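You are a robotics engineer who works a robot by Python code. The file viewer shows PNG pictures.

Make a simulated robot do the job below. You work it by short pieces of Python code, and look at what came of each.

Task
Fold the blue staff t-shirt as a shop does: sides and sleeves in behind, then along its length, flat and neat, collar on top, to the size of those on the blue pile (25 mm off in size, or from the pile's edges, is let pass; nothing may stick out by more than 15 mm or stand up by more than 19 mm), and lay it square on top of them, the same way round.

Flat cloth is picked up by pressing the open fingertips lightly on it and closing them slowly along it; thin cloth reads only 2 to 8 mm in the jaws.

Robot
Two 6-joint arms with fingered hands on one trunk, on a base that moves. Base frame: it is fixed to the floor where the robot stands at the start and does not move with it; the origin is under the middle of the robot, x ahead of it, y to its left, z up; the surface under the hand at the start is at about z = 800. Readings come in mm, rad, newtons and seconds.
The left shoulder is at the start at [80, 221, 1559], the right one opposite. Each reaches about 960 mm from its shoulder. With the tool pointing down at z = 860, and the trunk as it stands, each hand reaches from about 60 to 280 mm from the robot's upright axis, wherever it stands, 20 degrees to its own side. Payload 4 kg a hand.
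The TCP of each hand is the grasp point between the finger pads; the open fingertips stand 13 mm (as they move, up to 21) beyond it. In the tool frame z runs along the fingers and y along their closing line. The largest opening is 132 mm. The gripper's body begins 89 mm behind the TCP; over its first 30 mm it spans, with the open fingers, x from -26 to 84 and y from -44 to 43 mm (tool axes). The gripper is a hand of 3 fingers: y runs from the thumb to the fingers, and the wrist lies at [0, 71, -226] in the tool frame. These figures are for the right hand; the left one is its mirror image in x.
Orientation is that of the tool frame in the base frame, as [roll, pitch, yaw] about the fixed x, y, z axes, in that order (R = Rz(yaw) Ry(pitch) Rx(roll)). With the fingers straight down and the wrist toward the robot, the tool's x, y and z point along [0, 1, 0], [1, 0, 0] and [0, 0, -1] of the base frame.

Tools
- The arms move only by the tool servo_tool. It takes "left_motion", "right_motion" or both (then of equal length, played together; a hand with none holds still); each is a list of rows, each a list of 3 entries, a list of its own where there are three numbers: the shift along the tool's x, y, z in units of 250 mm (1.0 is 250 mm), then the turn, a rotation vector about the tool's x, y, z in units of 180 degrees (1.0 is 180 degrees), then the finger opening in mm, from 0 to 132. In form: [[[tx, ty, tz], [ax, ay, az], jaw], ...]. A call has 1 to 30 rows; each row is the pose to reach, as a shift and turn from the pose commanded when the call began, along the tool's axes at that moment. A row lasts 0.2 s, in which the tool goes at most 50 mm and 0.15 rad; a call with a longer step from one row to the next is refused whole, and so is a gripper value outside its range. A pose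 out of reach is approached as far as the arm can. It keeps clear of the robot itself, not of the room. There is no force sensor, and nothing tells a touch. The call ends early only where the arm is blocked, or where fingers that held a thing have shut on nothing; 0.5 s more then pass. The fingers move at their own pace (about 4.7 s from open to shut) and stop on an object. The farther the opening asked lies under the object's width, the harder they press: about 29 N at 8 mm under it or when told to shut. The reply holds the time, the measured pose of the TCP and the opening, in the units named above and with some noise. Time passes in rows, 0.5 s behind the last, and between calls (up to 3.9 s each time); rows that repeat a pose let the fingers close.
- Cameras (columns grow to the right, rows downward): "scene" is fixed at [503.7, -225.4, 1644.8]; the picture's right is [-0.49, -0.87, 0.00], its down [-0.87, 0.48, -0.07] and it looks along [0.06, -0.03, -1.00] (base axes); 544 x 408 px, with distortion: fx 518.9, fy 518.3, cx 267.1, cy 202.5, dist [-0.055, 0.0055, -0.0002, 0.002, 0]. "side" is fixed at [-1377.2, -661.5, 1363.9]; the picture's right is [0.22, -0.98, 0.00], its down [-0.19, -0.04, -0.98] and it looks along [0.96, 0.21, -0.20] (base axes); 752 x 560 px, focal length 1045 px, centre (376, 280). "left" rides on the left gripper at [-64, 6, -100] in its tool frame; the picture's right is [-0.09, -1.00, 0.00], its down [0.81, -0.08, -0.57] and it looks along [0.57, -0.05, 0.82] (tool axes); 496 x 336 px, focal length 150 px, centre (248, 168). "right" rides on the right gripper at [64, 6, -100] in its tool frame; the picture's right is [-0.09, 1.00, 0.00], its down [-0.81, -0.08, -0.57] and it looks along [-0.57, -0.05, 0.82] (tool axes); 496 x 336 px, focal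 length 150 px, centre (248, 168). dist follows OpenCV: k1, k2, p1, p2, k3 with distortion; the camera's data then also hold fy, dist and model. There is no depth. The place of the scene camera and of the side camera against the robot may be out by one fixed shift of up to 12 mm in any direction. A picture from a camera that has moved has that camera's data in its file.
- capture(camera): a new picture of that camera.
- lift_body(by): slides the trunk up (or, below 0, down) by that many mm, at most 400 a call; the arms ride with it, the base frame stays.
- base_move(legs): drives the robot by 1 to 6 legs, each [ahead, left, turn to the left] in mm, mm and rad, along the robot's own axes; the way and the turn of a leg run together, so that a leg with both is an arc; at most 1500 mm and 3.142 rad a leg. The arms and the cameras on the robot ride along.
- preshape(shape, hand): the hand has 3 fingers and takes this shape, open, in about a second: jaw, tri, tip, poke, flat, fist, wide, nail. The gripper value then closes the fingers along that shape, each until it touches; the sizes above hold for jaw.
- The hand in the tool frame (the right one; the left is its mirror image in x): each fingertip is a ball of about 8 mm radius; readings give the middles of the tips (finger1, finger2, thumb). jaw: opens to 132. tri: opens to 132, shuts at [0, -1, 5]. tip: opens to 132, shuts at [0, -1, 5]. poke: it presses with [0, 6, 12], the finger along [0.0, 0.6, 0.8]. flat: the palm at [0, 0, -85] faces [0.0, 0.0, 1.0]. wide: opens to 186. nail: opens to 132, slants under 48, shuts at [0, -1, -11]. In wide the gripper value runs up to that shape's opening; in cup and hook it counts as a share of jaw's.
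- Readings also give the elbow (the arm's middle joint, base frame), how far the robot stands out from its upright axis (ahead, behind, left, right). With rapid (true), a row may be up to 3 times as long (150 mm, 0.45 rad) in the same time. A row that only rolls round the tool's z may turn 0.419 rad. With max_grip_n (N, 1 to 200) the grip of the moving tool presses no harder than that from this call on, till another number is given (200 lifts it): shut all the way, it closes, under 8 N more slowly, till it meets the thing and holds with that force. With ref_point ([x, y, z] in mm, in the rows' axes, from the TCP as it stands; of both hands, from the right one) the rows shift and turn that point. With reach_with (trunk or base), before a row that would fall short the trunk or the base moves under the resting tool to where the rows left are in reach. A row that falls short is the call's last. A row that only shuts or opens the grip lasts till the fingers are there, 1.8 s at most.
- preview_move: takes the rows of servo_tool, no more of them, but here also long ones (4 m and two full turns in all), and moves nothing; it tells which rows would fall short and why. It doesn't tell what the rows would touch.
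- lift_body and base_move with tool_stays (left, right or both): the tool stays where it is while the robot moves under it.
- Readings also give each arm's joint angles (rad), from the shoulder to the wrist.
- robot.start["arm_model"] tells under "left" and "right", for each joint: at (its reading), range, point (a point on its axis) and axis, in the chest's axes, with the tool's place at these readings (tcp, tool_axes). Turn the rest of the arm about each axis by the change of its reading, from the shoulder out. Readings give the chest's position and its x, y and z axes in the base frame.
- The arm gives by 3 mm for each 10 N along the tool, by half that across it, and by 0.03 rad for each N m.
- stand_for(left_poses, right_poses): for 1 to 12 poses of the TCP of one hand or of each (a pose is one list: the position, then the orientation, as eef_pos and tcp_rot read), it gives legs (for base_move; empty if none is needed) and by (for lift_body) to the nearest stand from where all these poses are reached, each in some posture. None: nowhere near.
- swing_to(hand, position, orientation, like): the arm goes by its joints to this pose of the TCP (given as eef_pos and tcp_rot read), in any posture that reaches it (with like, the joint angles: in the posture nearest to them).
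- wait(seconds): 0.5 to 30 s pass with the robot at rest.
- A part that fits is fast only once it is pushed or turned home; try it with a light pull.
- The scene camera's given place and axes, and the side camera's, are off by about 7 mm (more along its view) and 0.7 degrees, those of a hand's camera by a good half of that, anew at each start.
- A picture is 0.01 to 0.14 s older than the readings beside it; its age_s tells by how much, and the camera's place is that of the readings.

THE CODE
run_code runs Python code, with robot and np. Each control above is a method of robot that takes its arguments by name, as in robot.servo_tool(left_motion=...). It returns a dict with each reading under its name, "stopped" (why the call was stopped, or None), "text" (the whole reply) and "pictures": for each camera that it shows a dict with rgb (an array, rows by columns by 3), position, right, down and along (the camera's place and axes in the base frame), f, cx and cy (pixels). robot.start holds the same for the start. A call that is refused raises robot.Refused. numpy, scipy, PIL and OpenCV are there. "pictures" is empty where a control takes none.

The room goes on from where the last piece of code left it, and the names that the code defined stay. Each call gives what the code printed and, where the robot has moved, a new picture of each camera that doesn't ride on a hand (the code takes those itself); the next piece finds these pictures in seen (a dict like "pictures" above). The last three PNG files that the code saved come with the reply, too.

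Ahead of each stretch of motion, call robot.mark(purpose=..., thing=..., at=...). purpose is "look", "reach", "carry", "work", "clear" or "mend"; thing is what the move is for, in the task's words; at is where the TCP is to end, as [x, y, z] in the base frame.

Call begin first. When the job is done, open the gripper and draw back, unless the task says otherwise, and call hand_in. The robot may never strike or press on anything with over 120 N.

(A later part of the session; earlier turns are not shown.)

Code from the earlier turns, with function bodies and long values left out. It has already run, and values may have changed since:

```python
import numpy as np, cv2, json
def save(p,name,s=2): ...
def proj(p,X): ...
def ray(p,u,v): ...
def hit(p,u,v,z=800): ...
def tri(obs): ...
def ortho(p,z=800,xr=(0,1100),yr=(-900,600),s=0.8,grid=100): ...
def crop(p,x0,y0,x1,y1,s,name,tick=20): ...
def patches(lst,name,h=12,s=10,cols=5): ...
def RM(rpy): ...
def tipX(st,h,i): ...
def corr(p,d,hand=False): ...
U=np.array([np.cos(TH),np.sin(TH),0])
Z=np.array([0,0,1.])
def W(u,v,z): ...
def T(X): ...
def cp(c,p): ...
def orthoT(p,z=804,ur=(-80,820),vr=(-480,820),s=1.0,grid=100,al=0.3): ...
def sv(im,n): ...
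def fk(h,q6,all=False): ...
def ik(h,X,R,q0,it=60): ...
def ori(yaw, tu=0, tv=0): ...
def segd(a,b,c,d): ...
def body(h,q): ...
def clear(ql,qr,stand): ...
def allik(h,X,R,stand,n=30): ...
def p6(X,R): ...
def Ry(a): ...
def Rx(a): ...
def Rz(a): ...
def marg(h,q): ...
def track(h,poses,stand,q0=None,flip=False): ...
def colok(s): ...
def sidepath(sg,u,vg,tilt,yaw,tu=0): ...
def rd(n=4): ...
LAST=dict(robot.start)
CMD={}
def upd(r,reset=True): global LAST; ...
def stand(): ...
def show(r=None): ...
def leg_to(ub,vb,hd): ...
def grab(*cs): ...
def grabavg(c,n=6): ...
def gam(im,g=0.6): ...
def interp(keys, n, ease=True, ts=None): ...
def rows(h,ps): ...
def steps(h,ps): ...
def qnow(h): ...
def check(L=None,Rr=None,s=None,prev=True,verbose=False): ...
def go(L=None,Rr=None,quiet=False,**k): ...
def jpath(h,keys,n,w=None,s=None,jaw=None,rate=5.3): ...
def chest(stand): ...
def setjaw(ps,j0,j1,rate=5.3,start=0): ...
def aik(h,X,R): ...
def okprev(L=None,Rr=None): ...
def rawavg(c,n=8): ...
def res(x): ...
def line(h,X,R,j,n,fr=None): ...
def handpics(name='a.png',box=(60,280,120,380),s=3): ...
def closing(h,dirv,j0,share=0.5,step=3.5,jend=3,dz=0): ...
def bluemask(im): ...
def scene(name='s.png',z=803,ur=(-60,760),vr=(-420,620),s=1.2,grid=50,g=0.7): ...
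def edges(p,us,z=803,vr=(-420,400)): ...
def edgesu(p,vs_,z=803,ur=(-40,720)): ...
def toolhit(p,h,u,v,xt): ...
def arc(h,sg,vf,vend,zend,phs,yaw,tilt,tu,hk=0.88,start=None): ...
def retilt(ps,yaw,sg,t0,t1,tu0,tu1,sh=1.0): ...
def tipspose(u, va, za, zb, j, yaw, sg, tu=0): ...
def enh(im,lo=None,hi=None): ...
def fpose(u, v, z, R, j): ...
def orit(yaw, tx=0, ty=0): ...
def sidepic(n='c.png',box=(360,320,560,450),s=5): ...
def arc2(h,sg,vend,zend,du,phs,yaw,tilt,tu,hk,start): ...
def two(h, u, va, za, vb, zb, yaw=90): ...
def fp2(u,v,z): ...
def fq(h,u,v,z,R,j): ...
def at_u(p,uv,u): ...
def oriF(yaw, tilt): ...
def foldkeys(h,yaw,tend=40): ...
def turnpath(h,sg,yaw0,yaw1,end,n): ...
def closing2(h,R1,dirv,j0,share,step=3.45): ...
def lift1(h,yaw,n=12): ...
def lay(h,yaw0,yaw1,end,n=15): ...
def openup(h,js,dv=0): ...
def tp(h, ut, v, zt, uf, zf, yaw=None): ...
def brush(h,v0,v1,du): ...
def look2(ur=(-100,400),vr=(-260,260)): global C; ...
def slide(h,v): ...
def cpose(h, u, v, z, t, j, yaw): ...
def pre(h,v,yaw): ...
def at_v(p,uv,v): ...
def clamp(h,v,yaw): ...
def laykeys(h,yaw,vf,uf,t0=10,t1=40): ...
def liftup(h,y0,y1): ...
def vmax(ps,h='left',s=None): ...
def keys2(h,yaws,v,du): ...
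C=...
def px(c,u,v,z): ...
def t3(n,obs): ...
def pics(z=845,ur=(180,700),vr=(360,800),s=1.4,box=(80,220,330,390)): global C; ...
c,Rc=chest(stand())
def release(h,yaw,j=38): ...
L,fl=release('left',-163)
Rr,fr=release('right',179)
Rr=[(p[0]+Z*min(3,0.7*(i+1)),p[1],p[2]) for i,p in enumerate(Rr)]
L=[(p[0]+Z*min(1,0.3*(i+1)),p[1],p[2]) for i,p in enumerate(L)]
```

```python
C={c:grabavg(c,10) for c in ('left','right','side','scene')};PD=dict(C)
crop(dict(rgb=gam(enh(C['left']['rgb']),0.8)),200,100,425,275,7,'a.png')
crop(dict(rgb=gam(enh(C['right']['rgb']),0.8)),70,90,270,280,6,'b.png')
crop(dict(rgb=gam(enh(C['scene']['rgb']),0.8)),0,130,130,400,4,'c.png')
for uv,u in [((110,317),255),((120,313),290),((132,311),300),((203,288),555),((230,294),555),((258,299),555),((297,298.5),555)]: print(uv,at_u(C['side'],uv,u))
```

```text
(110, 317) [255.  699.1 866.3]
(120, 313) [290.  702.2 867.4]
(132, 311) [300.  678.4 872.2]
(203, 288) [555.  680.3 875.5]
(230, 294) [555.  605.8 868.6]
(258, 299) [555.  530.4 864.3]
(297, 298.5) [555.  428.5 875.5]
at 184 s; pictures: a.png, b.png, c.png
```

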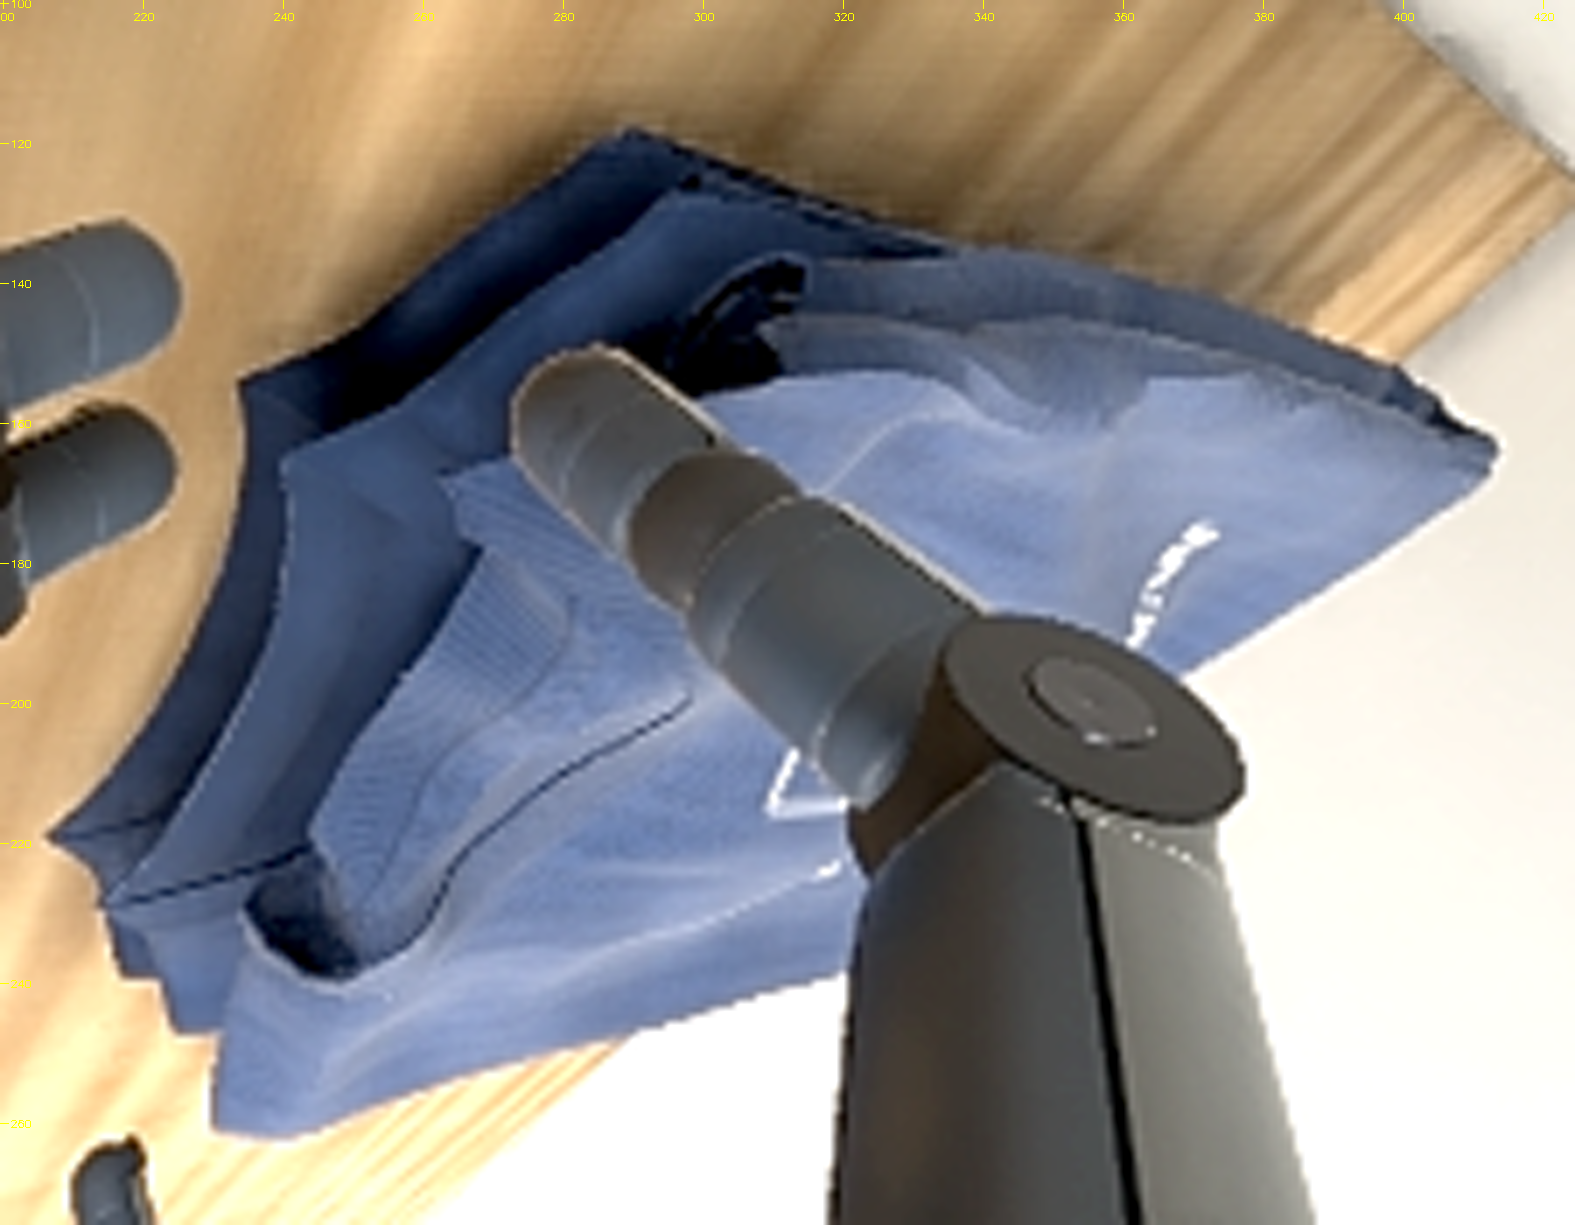

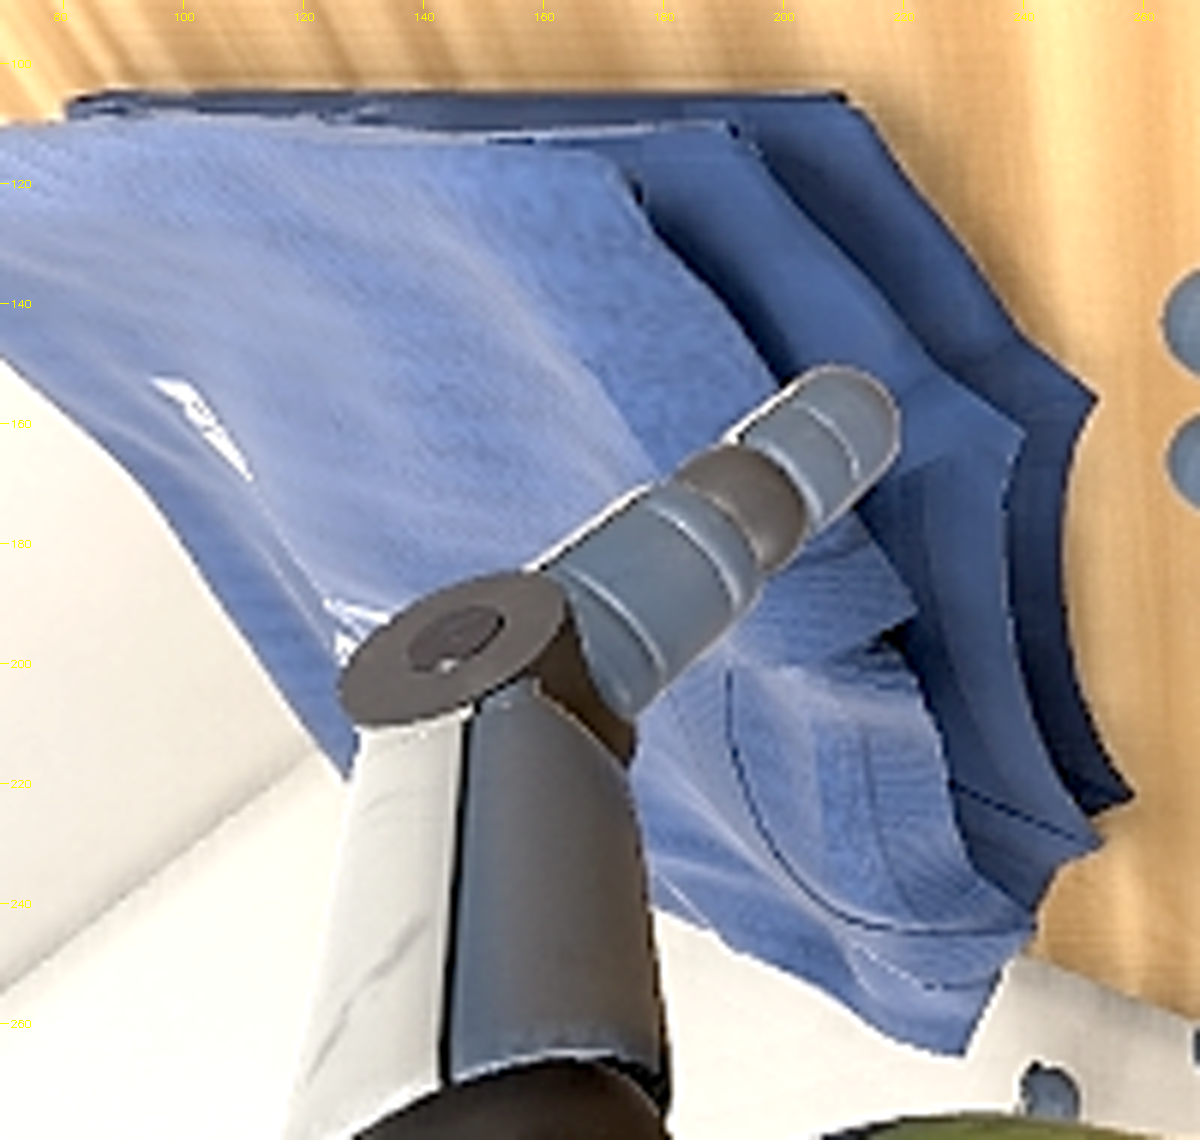

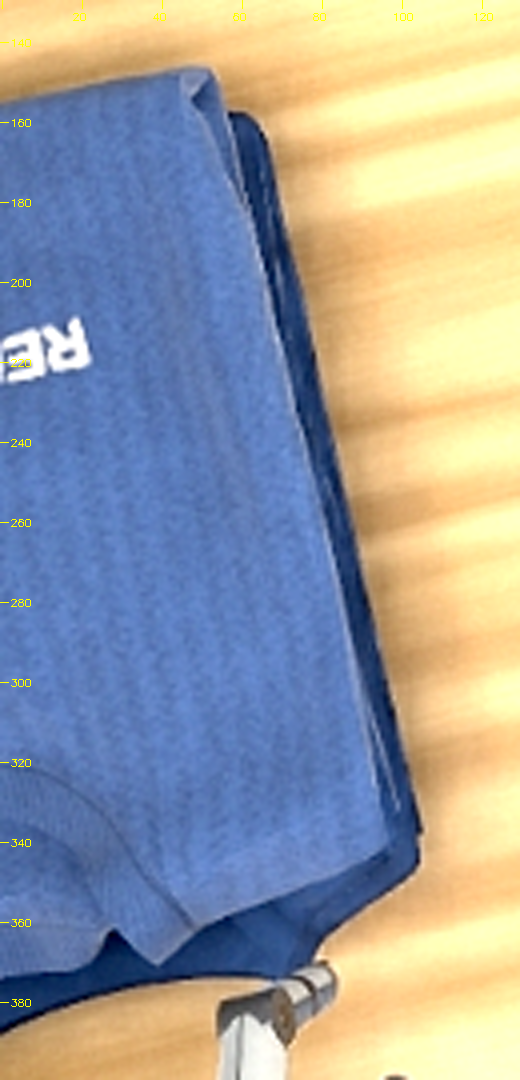

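```python
KL=[CMD['left'],(W(200,674,930),ori(-163,18),30.),(W(330,672,1010),ori(-163,8),20.)]
KR=[CMD['right'],(W(204,458,930),ori(179,18),30.),(W(330,480,1010),ori(179,8),20.)]
L=interp(KL,10);Rr=interp(KR,10)
check(L,Rr,prev=False);print(vmax(L))
if okprev(L,Rr):
    robot.mark(purpose='reach',thing='fold of the t-shirt on the pile',at=W(548,680,850).round().tolist())
    go(L,Rr);pics(z=855,ur=(180,620),vr=(390,750),s=1.8,box=(80,240,330,390));PA=dict(C)
    sv(np.hstack([cv2.resize(enh(C[c]['rgb'])[0:300,80:420],None,fx=2.6,fy=2.6,interpolation=cv2.INTER_CUBIC) for c in ('left','right')]),'b.png')
```

```text
left steps (np.float64(29.0), 0.042) margins [0.13, 0.11, 0.08, 0.08, 0.07, 0.06, 0.05, 0.05, 0.05, 0.05] ('dq', np.float64(0.16))
right steps (np.float64(28.9), 0.041) margins [0.44, 0.41, 0.4, 0.4, 0.4, 0.36, 0.33, 0.3, 0.29, 0.29] ('dq', np.float64(0.08))
clear arms/column/wall (30, 43, 347)
[701. 708. 723. 719. 709. 760.]
t 186.6 stopped None stand [-255.5  411.2    0.7 -249.6]
  left [ 330.8  672.7 1009.6] cmd [ 330.  672. 1010.] rot err [ 0.001  0.001 -0.001] grip 19.3 q [ 0.03  0.38  2.13 -0.16 -1.67 -2.96]
     tips [[310.9, 678.7, 1000.2], [317.9, 656.2, 1002.1], [349.3, 678.7, 1007.9]] tz [6.5, 5.6, 4.3]
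  right [ 330.5  481.  1009.8] cmd [ 330.  480. 1010.] rot err [-0.     0.002 -0.002] grip 21.3 q [-0.62  0.55  1.82 -0.46 -1.63 -2.71]
     tips [[313.3, 469.3, 1001.6], [313.8, 493.4, 1002.2], [350.5, 480.7, 1008.8]] tz [5.8, 5.2, 3.8]
at 187 s; pictures: scene, side, a.png, c.png, b.png
```

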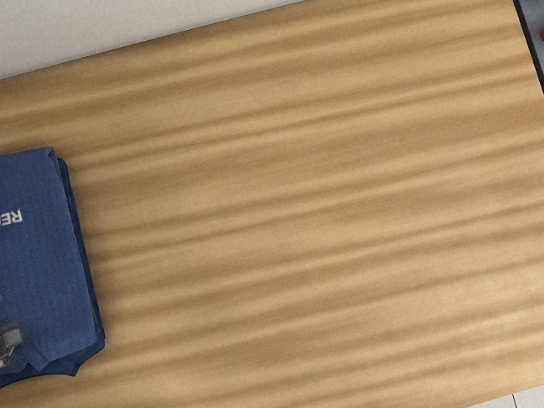

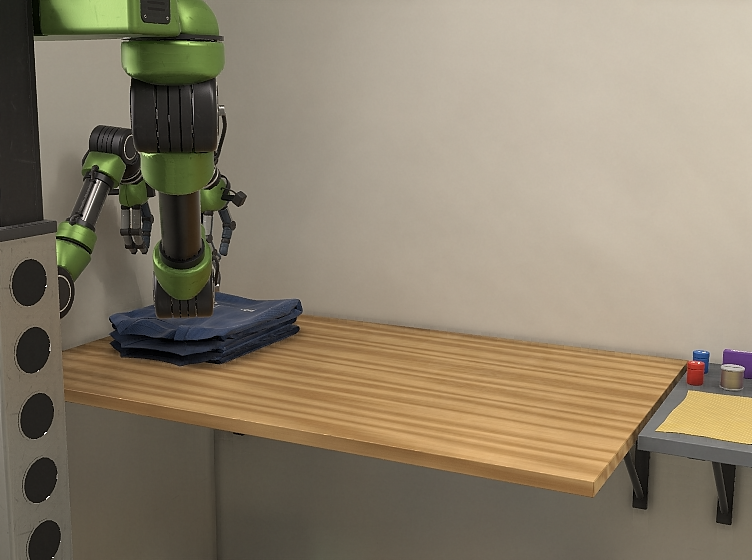

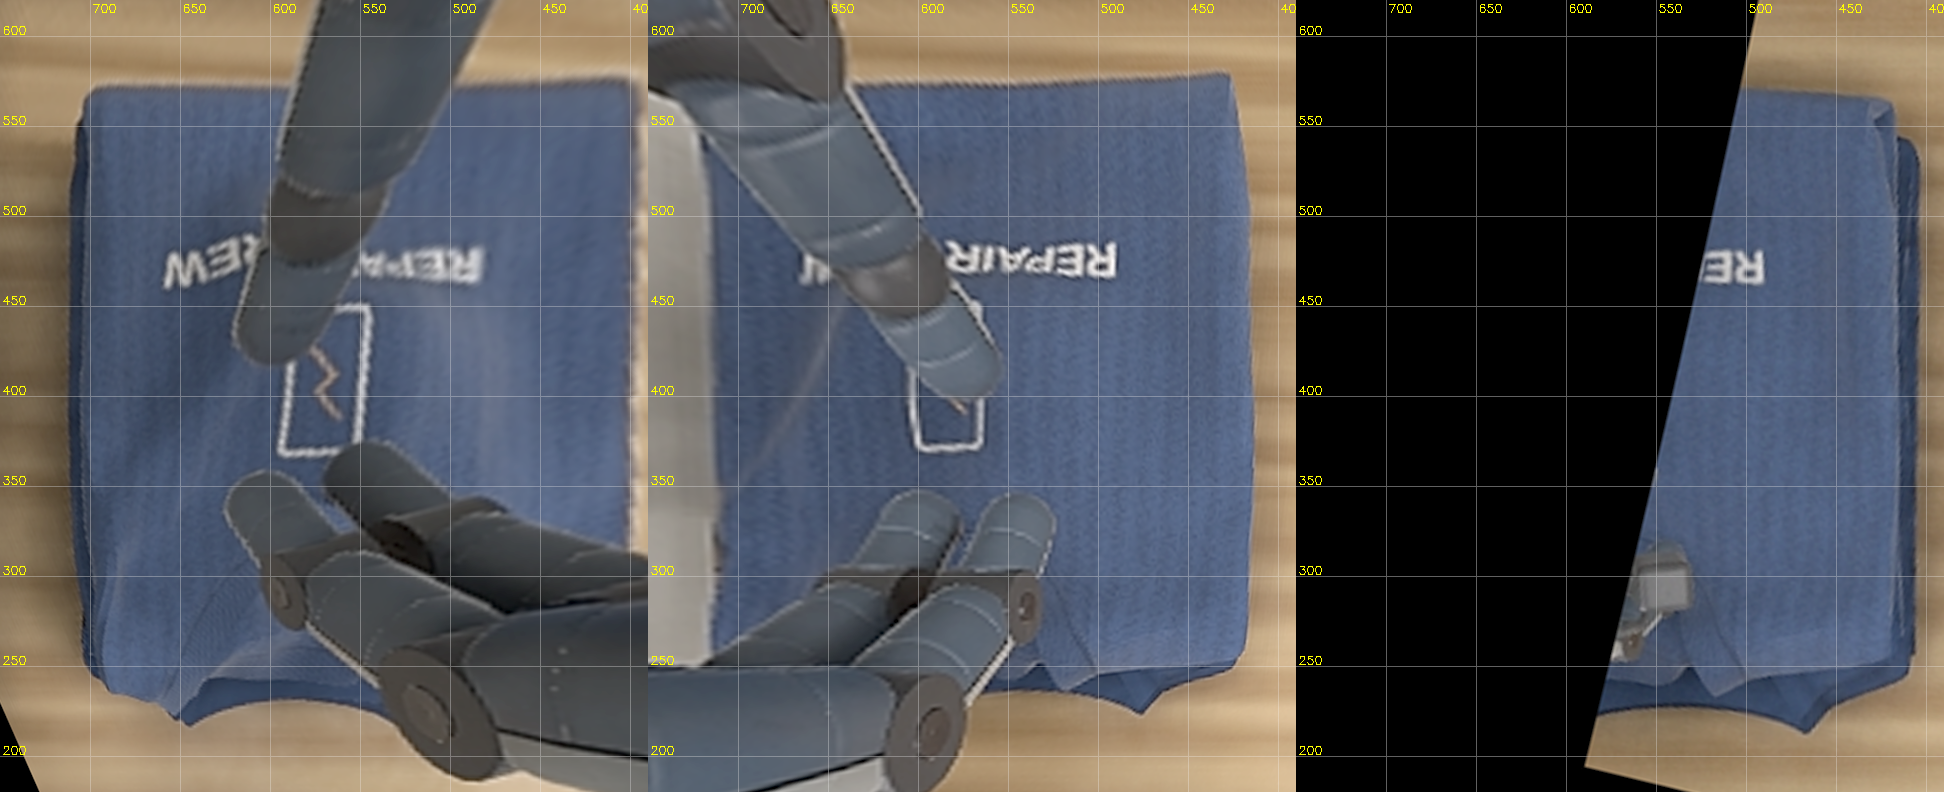

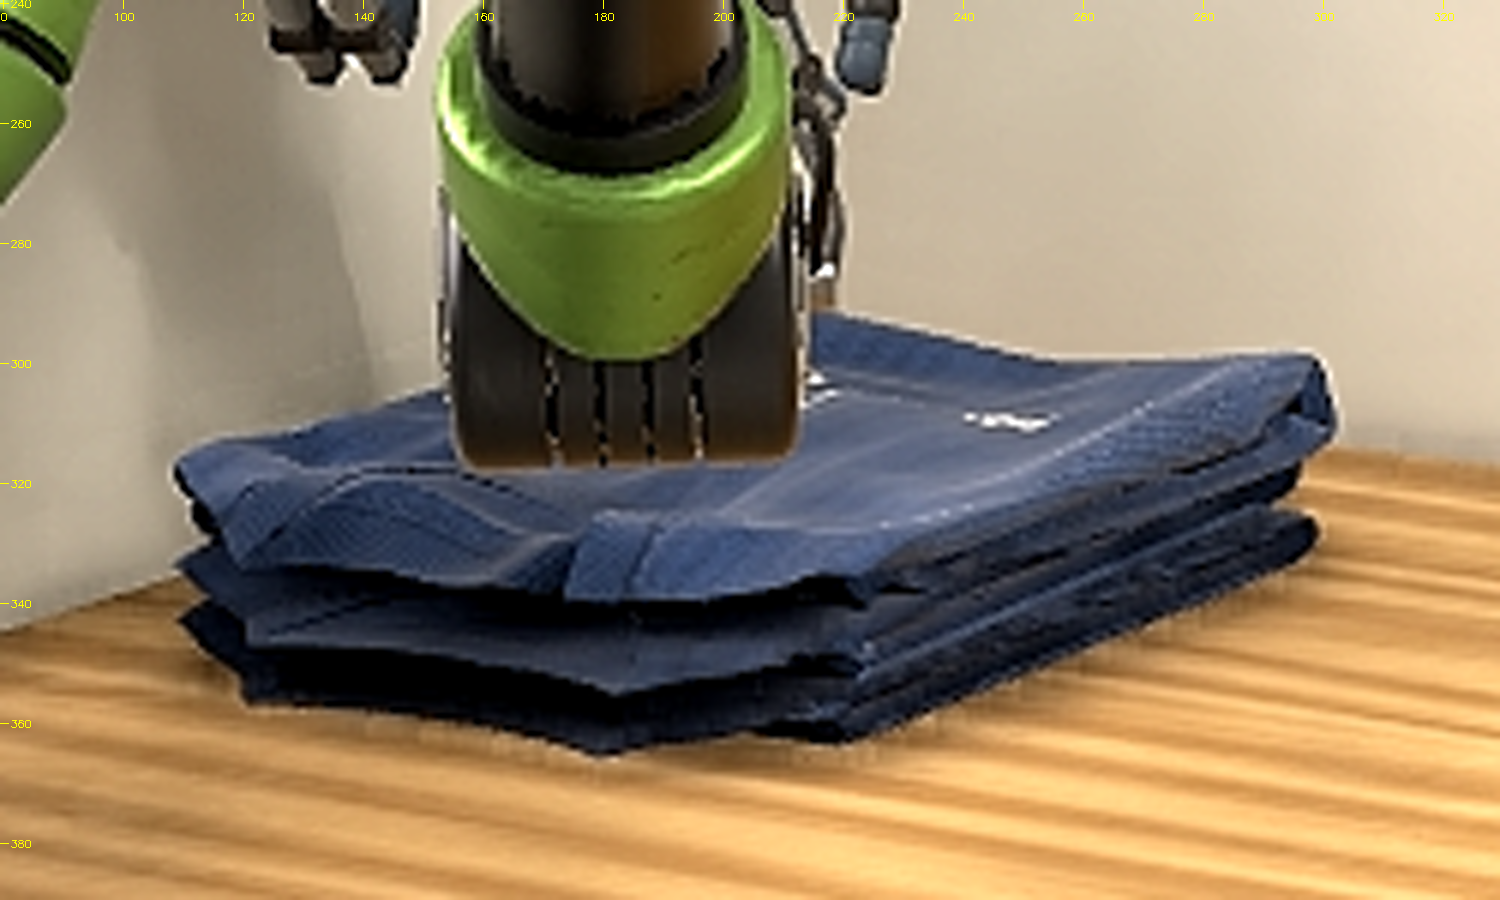

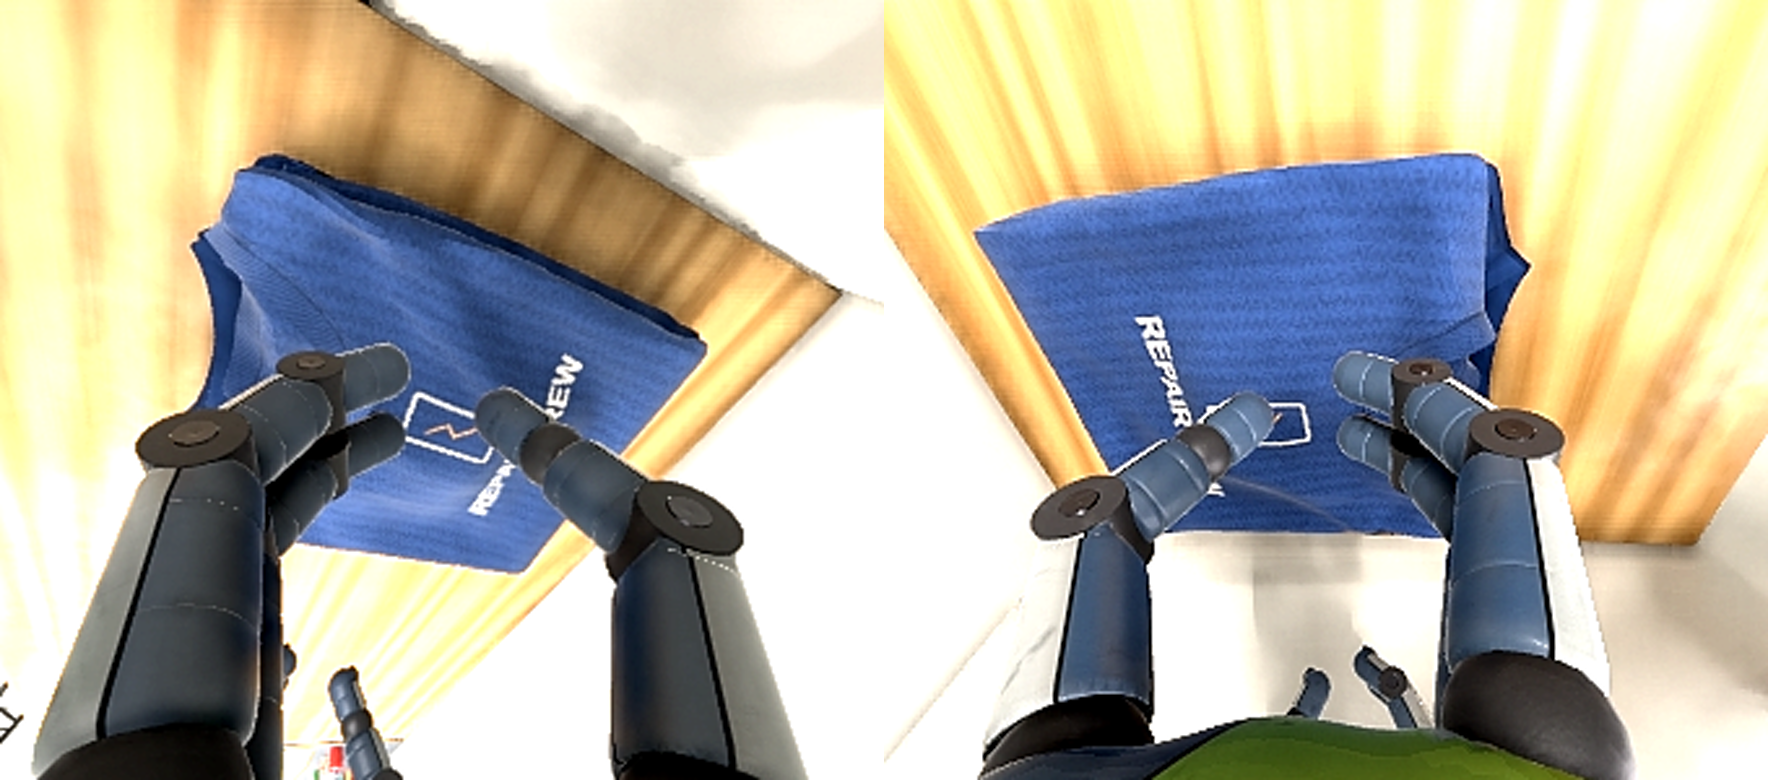

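```python
def pp(h,u,v,zt,j=16,t=2,yaw=None):
    # middle of the three tips at (u,v), tip centres at zt
    R=ori(yaw if yaw is not None else {'left':-160,'right':179}[h],t)
    return (W(u,v,zt)-R[:,2]*5,R,float(j))
KL=[CMD['left'],pp('left',490,678,950),pp('left',546,681,896)]
KR=[CMD['right'],pp('right',490,456,950),pp('right',544,447,896)]
L=interp(KL,10);Rr=interp(KR,10)
L2_=interp([L[-1],pp('left',546,681,846)],7);R2_=interp([Rr[-1],pp('right',544,447,846)],7)
check(L+L2_,Rr+R2_,prev=False);print(vmax(L+L2_))
if okprev(L+L2_,Rr+R2_):
    go(L,Rr);pics(z=860,ur=(180,620),vr=(390,750),s=1.8,box=(80,240,330,390));PB=dict(C)
    sv(np.hstack([cv2.resize(enh(C[c]['rgb'])[0:300,40:456],None,fx=2.3,fy=2.3,interpolation=cv2.INTER_CUBIC) for c in ('left','right')]),'b.png')
```

```text
left steps (np.float64(30.5), 0.02) margins [0.05, 0.06, 0.08, 0.1, 0.12, 0.14, 0.16, 0.18, 0.2, 0.21, 0.22, 0.22, 0.23, 0.24, 0.24, 0.25, 0.25] ('dq', np.float64(0.15))
right steps (np.float64(30.7), 0.018) margins None None
[705. 712. 727. 726. 716. 766.]
right hand would fall short: row 15, 16, 17 (row 15: the arm is stretched; short by 6.0 mm and 0.0 rad; the last pose is in reach with the trunk moved by -50.0 mm; with reach_with the robot looks for a place from which the rows are in reach)
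left fingertips at the last pose, as now bent (base frame): [[826.0, 258.0, 844.0], [828.0, 234.0, 844.0], [864.0, 250.0, 847.0]]
right fingertips at the last pose, as now bent (base frame): [[766.0, 14.0, 845.0], [772.0, 37.0, 845.0], [805.0, 16.0, 847.0]]
at 187 s; pictures: scene, side
```

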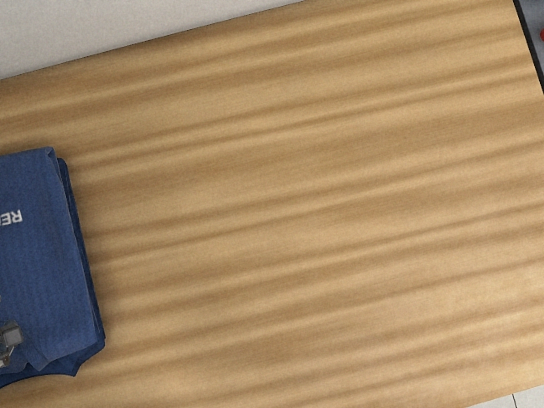

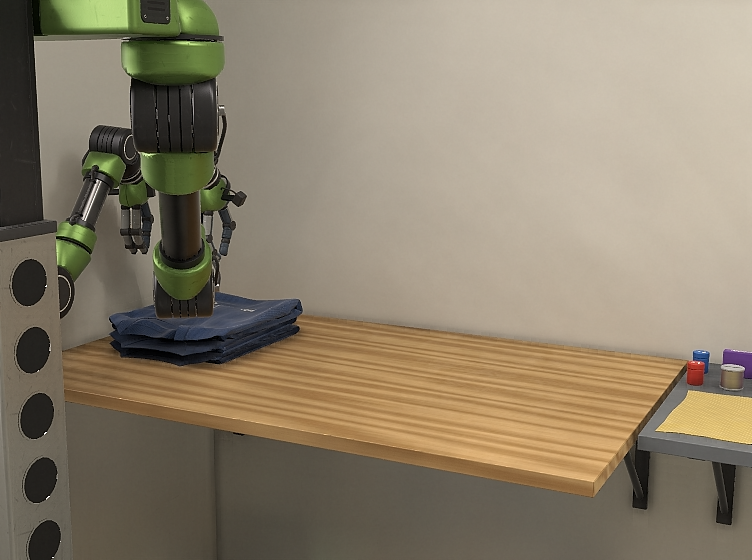

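```python
s0=stand()
for dz,du in ((-80,0),(0,70),(-40,50)):
    s=(s0[0]+du,s0[1],s0[2],s0[3]+dz);c,Rc=chest(s);print('---',dz,du)
    for h,pts in (('left',[(546,681),(546,595),(280,681),(280,600)]),('right',[(544,447),(546,540),(280,447),(270,540)])):
        for u,v in pts:
            X0,R0,_=CMD[h];X0=X0+Z*dz+U*du;P=pp(h,u,v,846)
            ps=interp([(X0,R0,0),P],10)
            t=track(h,[p[:2] for p in ps],s,qnow(h))
            if t is None: print(h,u,v,None);continue
            q=t[1][-1];pts_=[T(c+Rc@p).round() for p in fk(h,q,True)[2]]
            print(h,u,v,round(marg(h,q),2),q.round(2),pts_[2],pts_[3])
```

```text
--- -80 0
left 546 681 0.2 [ 0.02  0.87  0.99 -0.22 -1.15 -2.81] [ 134.  645. 1015.] [ 249.  649. 1010.]
left 546 595 0.33 [-0.11  0.88  0.97 -0.31 -1.17 -2.67] [ 135.  603. 1018.] [ 250.  592. 1012.]
left 280 681 0.08 [ 0.05  0.2   2.13 -0.18 -1.61 -2.92] [-67. 640. 866.] [ 39. 647. 915.]
left 280 600 0.23 [-0.16  0.21  2.12 -0.32 -1.65 -2.77] [-65. 616. 867.] [ 40. 601. 915.]
right 544 447 0.29 [-0.37  1.05  0.64 -0.32 -1.01 -2.67] [ 147.  320. 1073.] [ 252.  362. 1048.]
right 546 540 None
right 280 447 0.32 [-0.59  0.35  1.9  -0.4  -1.61 -2.68] [-36. 285. 888.] [ 54. 346. 928.]
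right 270 540 0.4 [-0.75  0.47  1.72 -0.5  -1.6  -2.53] [-26. 333. 909.] [ 55. 409. 941.]
--- 0 70
left 546 681 0.19 [ 0.03  0.6   1.26 -0.22 -1.14 -2.81] [ 134.  643. 1017.] [ 249.  648. 1011.]
left 546 595 0.35 [-0.12  0.6   1.24 -0.32 -1.17 -2.66] [ 135.  607. 1019.] [ 250.  595. 1013.]
left 280 681 0.11 [ 0.06 -0.09  2.21 -0.18 -1.4  -2.89] [-104.  634.  929.] [  9. 642. 954.]
left 280 600 0.32 [-0.19 -0.08  2.2  -0.34 -1.45 -2.68] [-100.  632.  929.] [ 11. 612. 954.]
right 544 447 0.36 [-0.41  0.74  1.   -0.33 -1.07 -2.65] [ 153.  307. 1055.] [ 257.  354. 1036.]
right 546 540 0.24 [-0.54  0.95  0.59 -0.46 -0.94 -2.42] [ 177.  363. 1121.] [ 270.  420. 1081.]
right 280 447 0.47 [-0.69  0.12  1.97 -0.46 -1.49 -2.53] [-40. 245. 939.] [ 48. 318. 960.]
right 270 540 0.49 [-0.86  0.26  1.77 -0.55 -1.52 -2.38] [-16. 295. 954.] [ 58. 382. 970.]
--- -40 50
left 546 681 0.18 [ 0.03  0.68  1.23 -0.21 -1.2  -2.82] [137. 644. 999.] [253. 648. 999.]
left 546 595 0.32 [-0.12  0.69  1.21 -0.31 -1.22 -2.68] [ 138.  606. 1001.] [ 254.  594. 1001.]
left 280 681 0.09 [ 0.06  0.02  2.23 -0.18 -1.52 -2.91] [-84. 636. 892.] [ 25. 644. 930.]
left 280 600 0.27 [-0.18  0.03  2.21 -0.33 -1.57 -2.73] [-81. 625. 892.] [ 27. 607. 931.]
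right 544 447 0.33 [-0.4   0.82  0.97 -0.32 -1.11 -2.68] [ 152.  312. 1038.] [ 258.  357. 1025.]
right 546 540 0.17 [-0.52  1.05  0.52 -0.45 -0.96 -2.45] [ 173.  367. 1113.] [ 268.  423. 1075.]
right 280 447 0.4 [-0.66  0.2   1.99 -0.44 -1.57 -2.6 ] [-34. 262. 907.] [ 54. 331. 940.]
right 270 540 0.42 [-0.83  0.34  1.79 -0.54 -1.59 -2.45] [-15. 311. 925.] [ 60. 395. 951.]
at 187 s; pictures: none, as the robot has not moved
```

```python
j0={h:CMD[h][2] for h in CMD}
r=robot.base_move(legs=[leg_to(-178,411,0.7)]);upd(r)
for h in CMD: CMD[h]=(CMD[h][0],CMD[h][1],j0[h])
show()
PA2={c:grabavg(c,6) for c in ('left','right')}
KL=[CMD['left'],pp('left',510,677,950,yaw=-162),pp('left',546,680,896,yaw=-162)]
KR=[CMD['right'],pp('right',510,456,950),pp('right',544,447,896)]
L=interp(KL,9);Rr=interp(KR,9)
L2_=interp([L[-1],pp('left',546,680,846,yaw=-162)],7);R2_=interp([Rr[-1],pp('right',544,447,846)],7)
check(L+L2_,Rr+R2_,prev=False);print(vmax(L+L2_))
if okprev(L+L2_,Rr+R2_):
    go(L,Rr);pics(z=860,ur=(180,620),vr=(390,750),s=1.8,box=(80,240,330,390));PB=dict(C)
    sv(np.hstack([cv2.resize(enh(C[c]['rgb'])[0:300,40:456],None,fx=2.3,fy=2.3,interpolation=cv2.INTER_CUBIC) for c in ('left','right')]),'b.png')
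```

```text
t 188.7 stopped None stand [-179.5  408.5    0.7 -249.7]
  left [ 408.   672.4 1009.1] cmd [ 408.   672.4 1009.1] rot err [0. 0. 0.] grip 19.3 q [ 0.03  0.37  2.12 -0.16 -1.67 -2.96]
     tips [[388.1, 678.4, 999.7], [395.1, 655.9, 1001.6], [426.5, 678.4, 1007.4]] tz [6.5, 5.6, 4.3]
  right [ 407.8  480.6 1009.3] cmd [ 407.8  480.6 1009.3] rot err [0. 0. 0.] grip 21.1 q [-0.62  0.54  1.82 -0.46 -1.63 -2.7 ]
     tips [[390.6, 468.9, 1001.1], [391.1, 493.0, 1001.7], [428.4, 480.6, 1008.2]] tz [5.8, 5.2, 3.9]
left steps (np.float64(25.3), 0.023) margins [0.05, 0.05, 0.06, 0.07, 0.08, 0.09, 0.11, 0.12, 0.12, 0.12, 0.13, 0.13, 0.14, 0.14, 0.14, 0.15] ('dq', np.float64(0.11))
right steps (np.float64(25.7), 0.022) margins [0.29, 0.29, 0.29, 0.28, 0.29, 0.29, 0.3, 0.31, 0.32, 0.32, 0.32, 0.33, 0.34, 0.35, 0.36, 0.36] ('dq', np.float64(0.1))
clear arms/column/wall (33, 130, 126)
[702. 713. 728. 725. 715. 766.]
t 191.1 stopped None stand [-179.5  408.5    0.7 -249.7]
  left [545.3 680.  900.9] cmd [545.8 680.  901. ] rot err [ 0.001 -0.001  0.002] grip 16.2 q [ 0.03  0.59  1.4  -0.18 -1.28 -2.88]
     tips [[526.3, 686.4, 895.4], [533.6, 663.3, 894.3], [561.5, 685.3, 897.9]] tz [4.8, 6.2, 3.6]
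  right [543.3 447.1 901.9] cmd [543.8 447.  901. ] rot err [-0.001 -0.004  0.   ] grip 14.6 q [-0.42  0.73  1.17 -0.31 -1.23 -2.69]
     tips [[526.6, 435.3, 895.3], [527.9, 459.7, 895.6], [560.7, 446.7, 898.7]] tz [6.0, 5.8, 3.8]
at 191 s; pictures: scene, side, a.png, c.png, b.png
```

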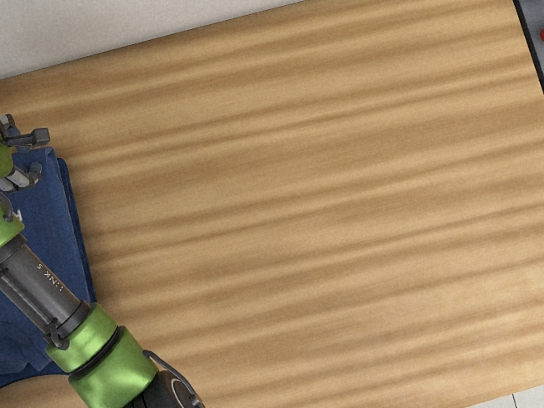

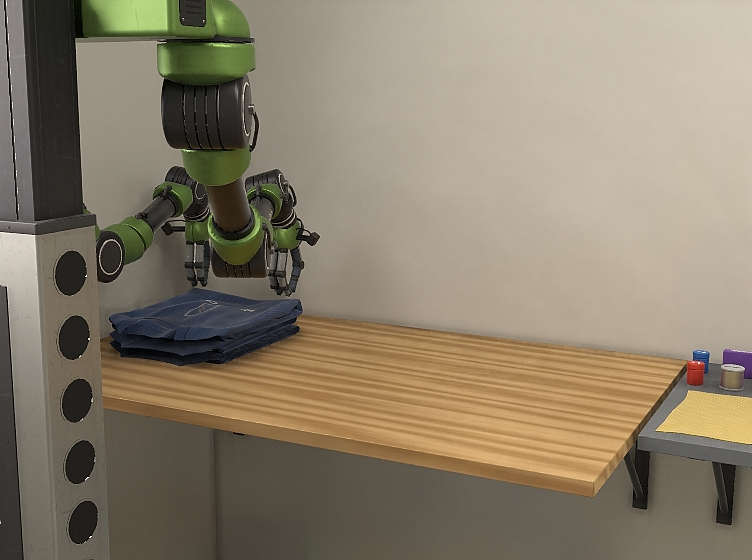

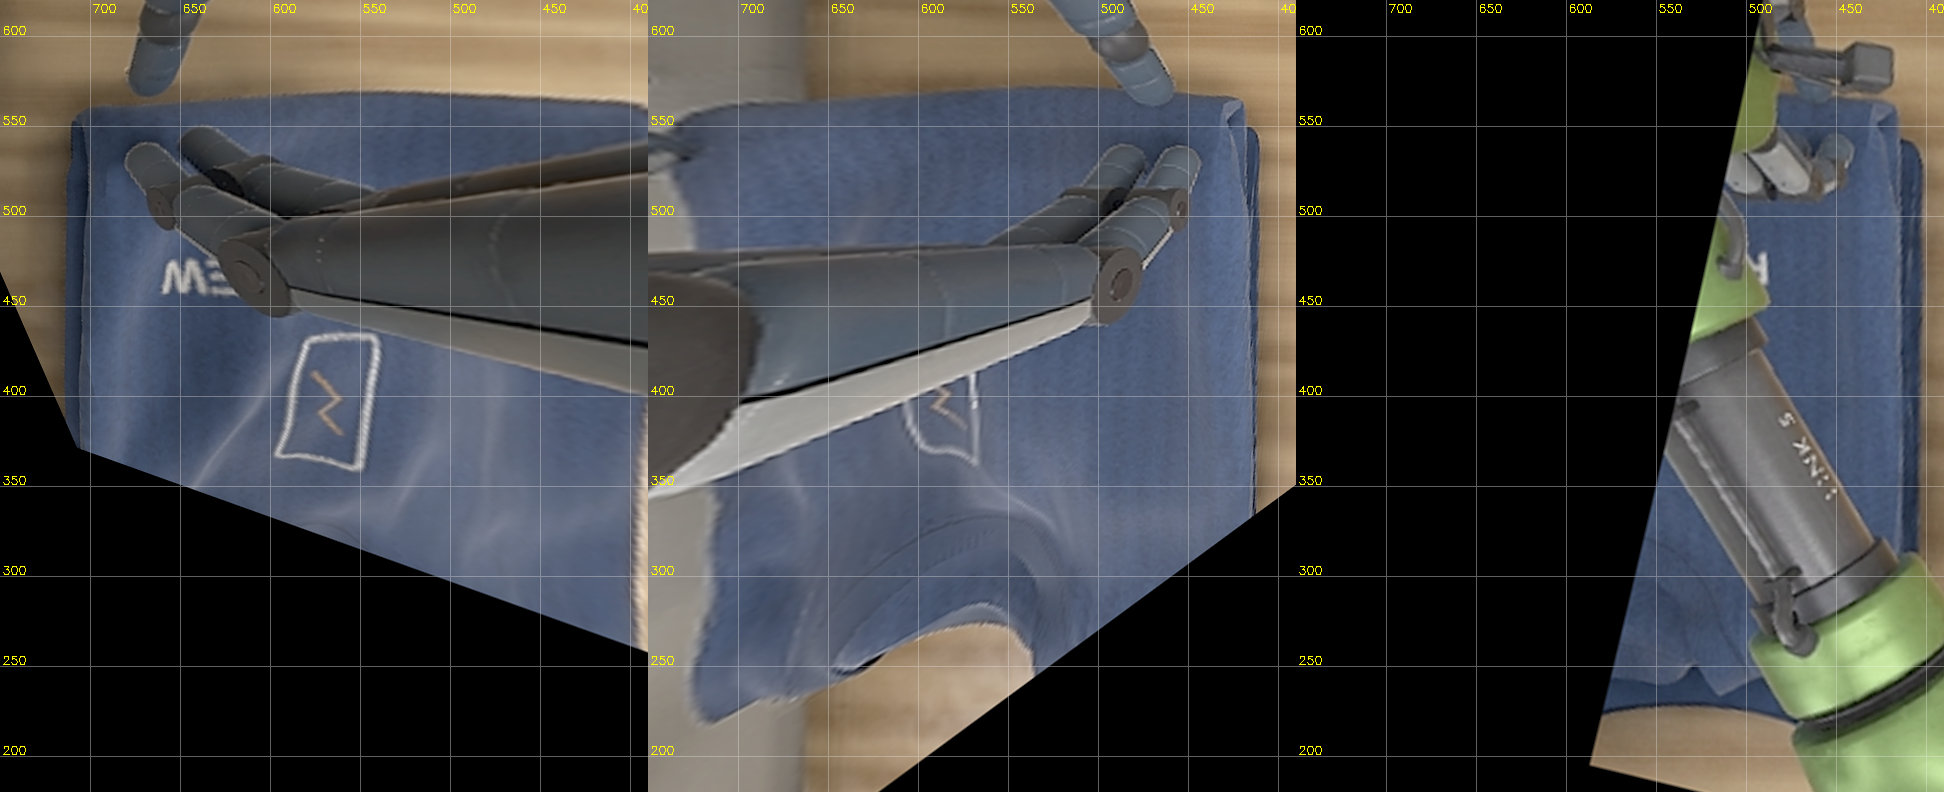

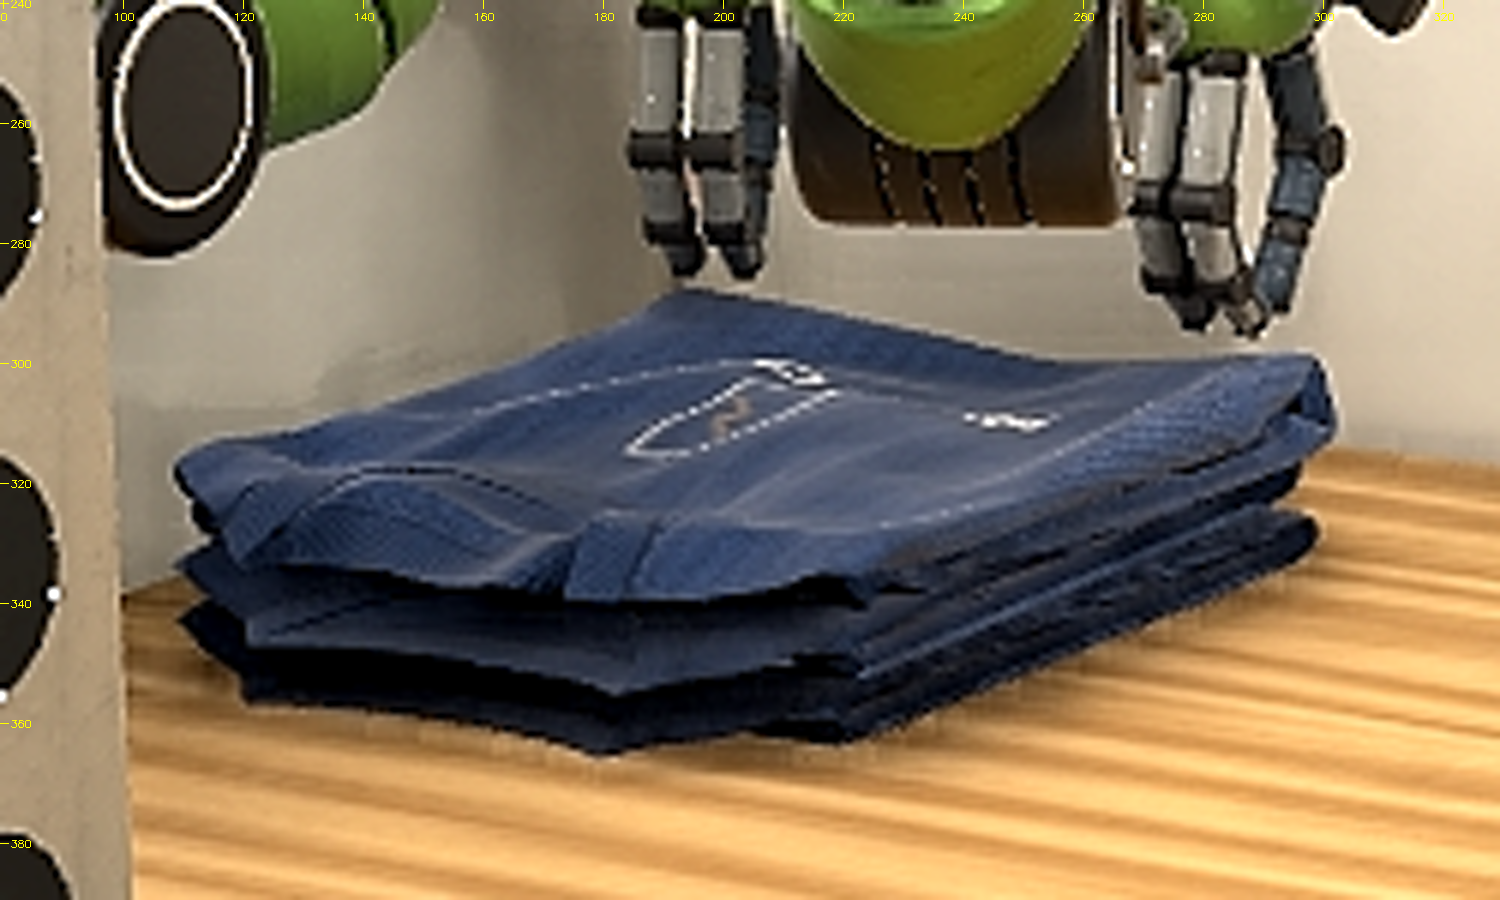

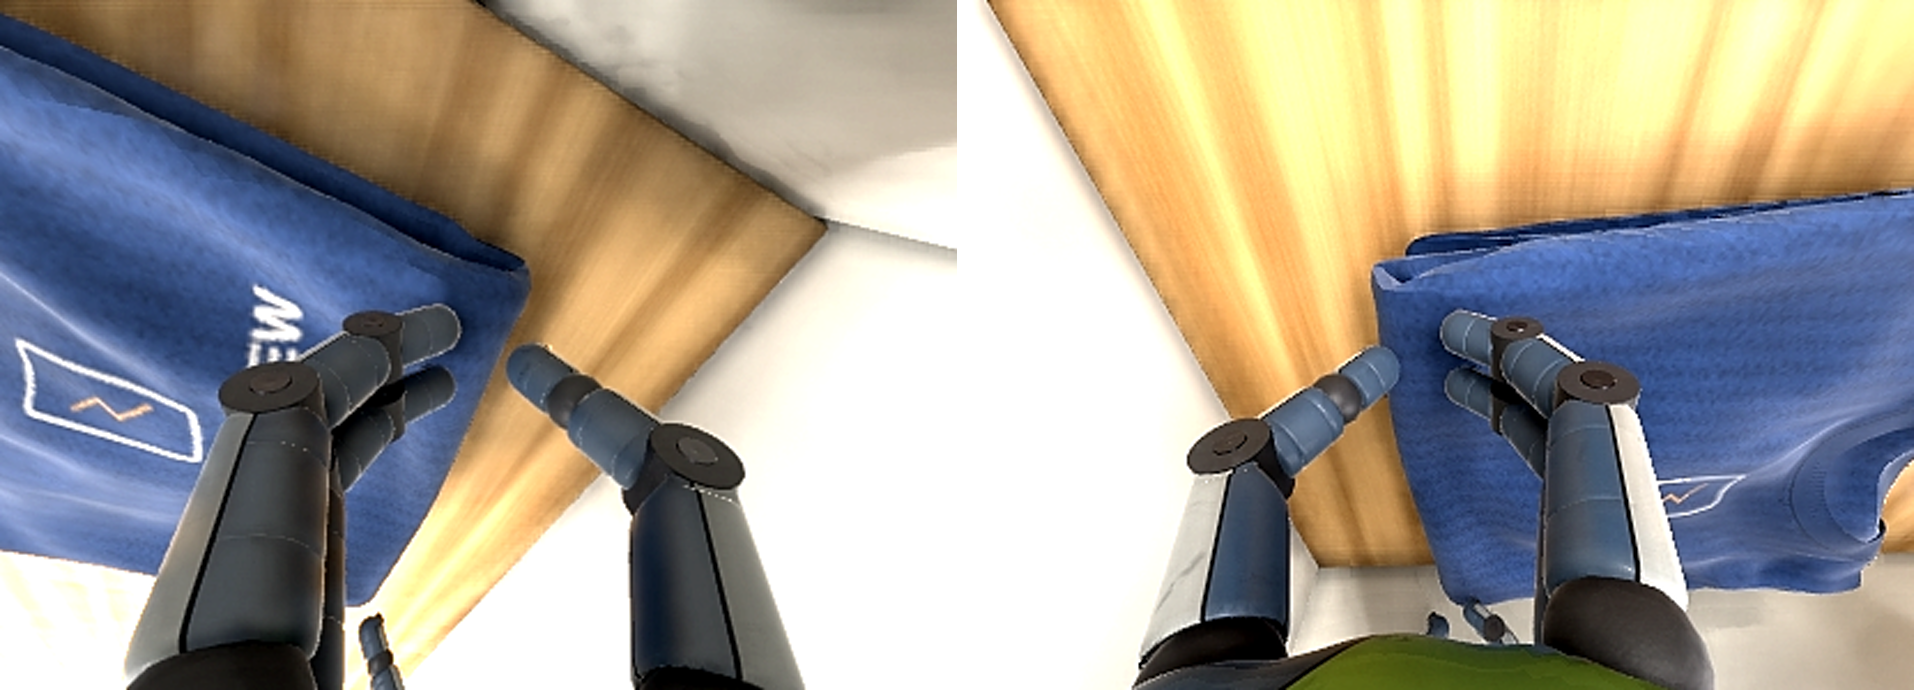

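```python
def sil(p,xs=(112,120,135,150,165,180,193,205,220,235,250,265,280,295),y0=270,y1=345):
    im=p['rgb'].astype(float);out=[]
    for x in xs:
        col=im[y0:y1,x-1:x+2].mean(1);d=col[:,2]-col[:,0];lum=col.sum(1)
        idx=[i for i in range(1,len(d)-3) if (d[i:i+3]>6).all()]
        if not idx: out.append(None);continue
        i=idx[0];a,b=lum[max(i-3,0)],lum[i+1]
        fr=np.clip((lum[i-2:i+1]-b)/(a-b+1e-6),0,1).sum() if abs(a-b)>30 else 2
        out.append(round(y0+i-2.5+fr,1))
    return dict(zip(xs,out))
S0=grabavg('side',8);print(sil(S0))
L=interp([CMD['left'],pp('left',542,681,875,yaw=-162),pp('left',541,681,846,yaw=-162)],8);Rr=interp([CMD['right'],pp('right',541,446,875),pp('right',541,446,846)],8)
L+=[L[-1]]*2;Rr+=[Rr[-1]]*2
if okprev(L,Rr):
    robot.mark(purpose='work',thing='fold of the t-shirt (press it flat)',at=L[-1][0].round().tolist())
    go(L,Rr);pics(z=850,ur=(180,620),vr=(390,750),s=1.8,box=(80,240,330,390))
    sv(np.hstack([cv2.resize(enh(C[c]['rgb'])[0:300,40:456],None,fx=2.3,fy=2.3,interpolation=cv2.INTER_CUBIC) for c in ('left','right')]),'b.png')
```

```text
{112: np.float64(314.6), 120: np.float64(312.5), 135: np.float64(309.5), 150: np.float64(305.1), 165: np.float64(300.7), 180: 294.5, 193: 288.5, 205: np.float64(289.0), 220: np.float64(292.1), 235: np.float64(295.3), 250: np.float64(298.6), 265: np.float64(299.5), 280: np.float64(299.3), 295: 270.5}
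t 193.8 stopped None stand [-179.5  408.5    0.7 -249.5]
  left [540.5 680.2 860.3] cmd [540.8 681.  851. ] rot err [ 0.005 -0.002  0.001] grip 16.9 q [ 0.03  0.56  1.33 -0.19 -1.18 -2.86]
     tips [[521.5, 686.7, 854.8], [529.1, 663.7, 855.0], [556.7, 685.6, 857.4]] tz [4.8, 4.8, 3.6]
  right [540.8 446.2 860.4] cmd [540.8 446.  851. ] rot err [ 0.004 -0.01  -0.002] grip 17.6 q [-0.42  0.7   1.08 -0.32 -1.12 -2.66]
     tips [[524.9, 434.2, 856.2], [525.9, 457.8, 856.0], [558.2, 445.8, 857.3]] tz [3.5, 3.9, 3.8]
at 194 s; pictures: scene, side, a.png, c.png, b.png
```

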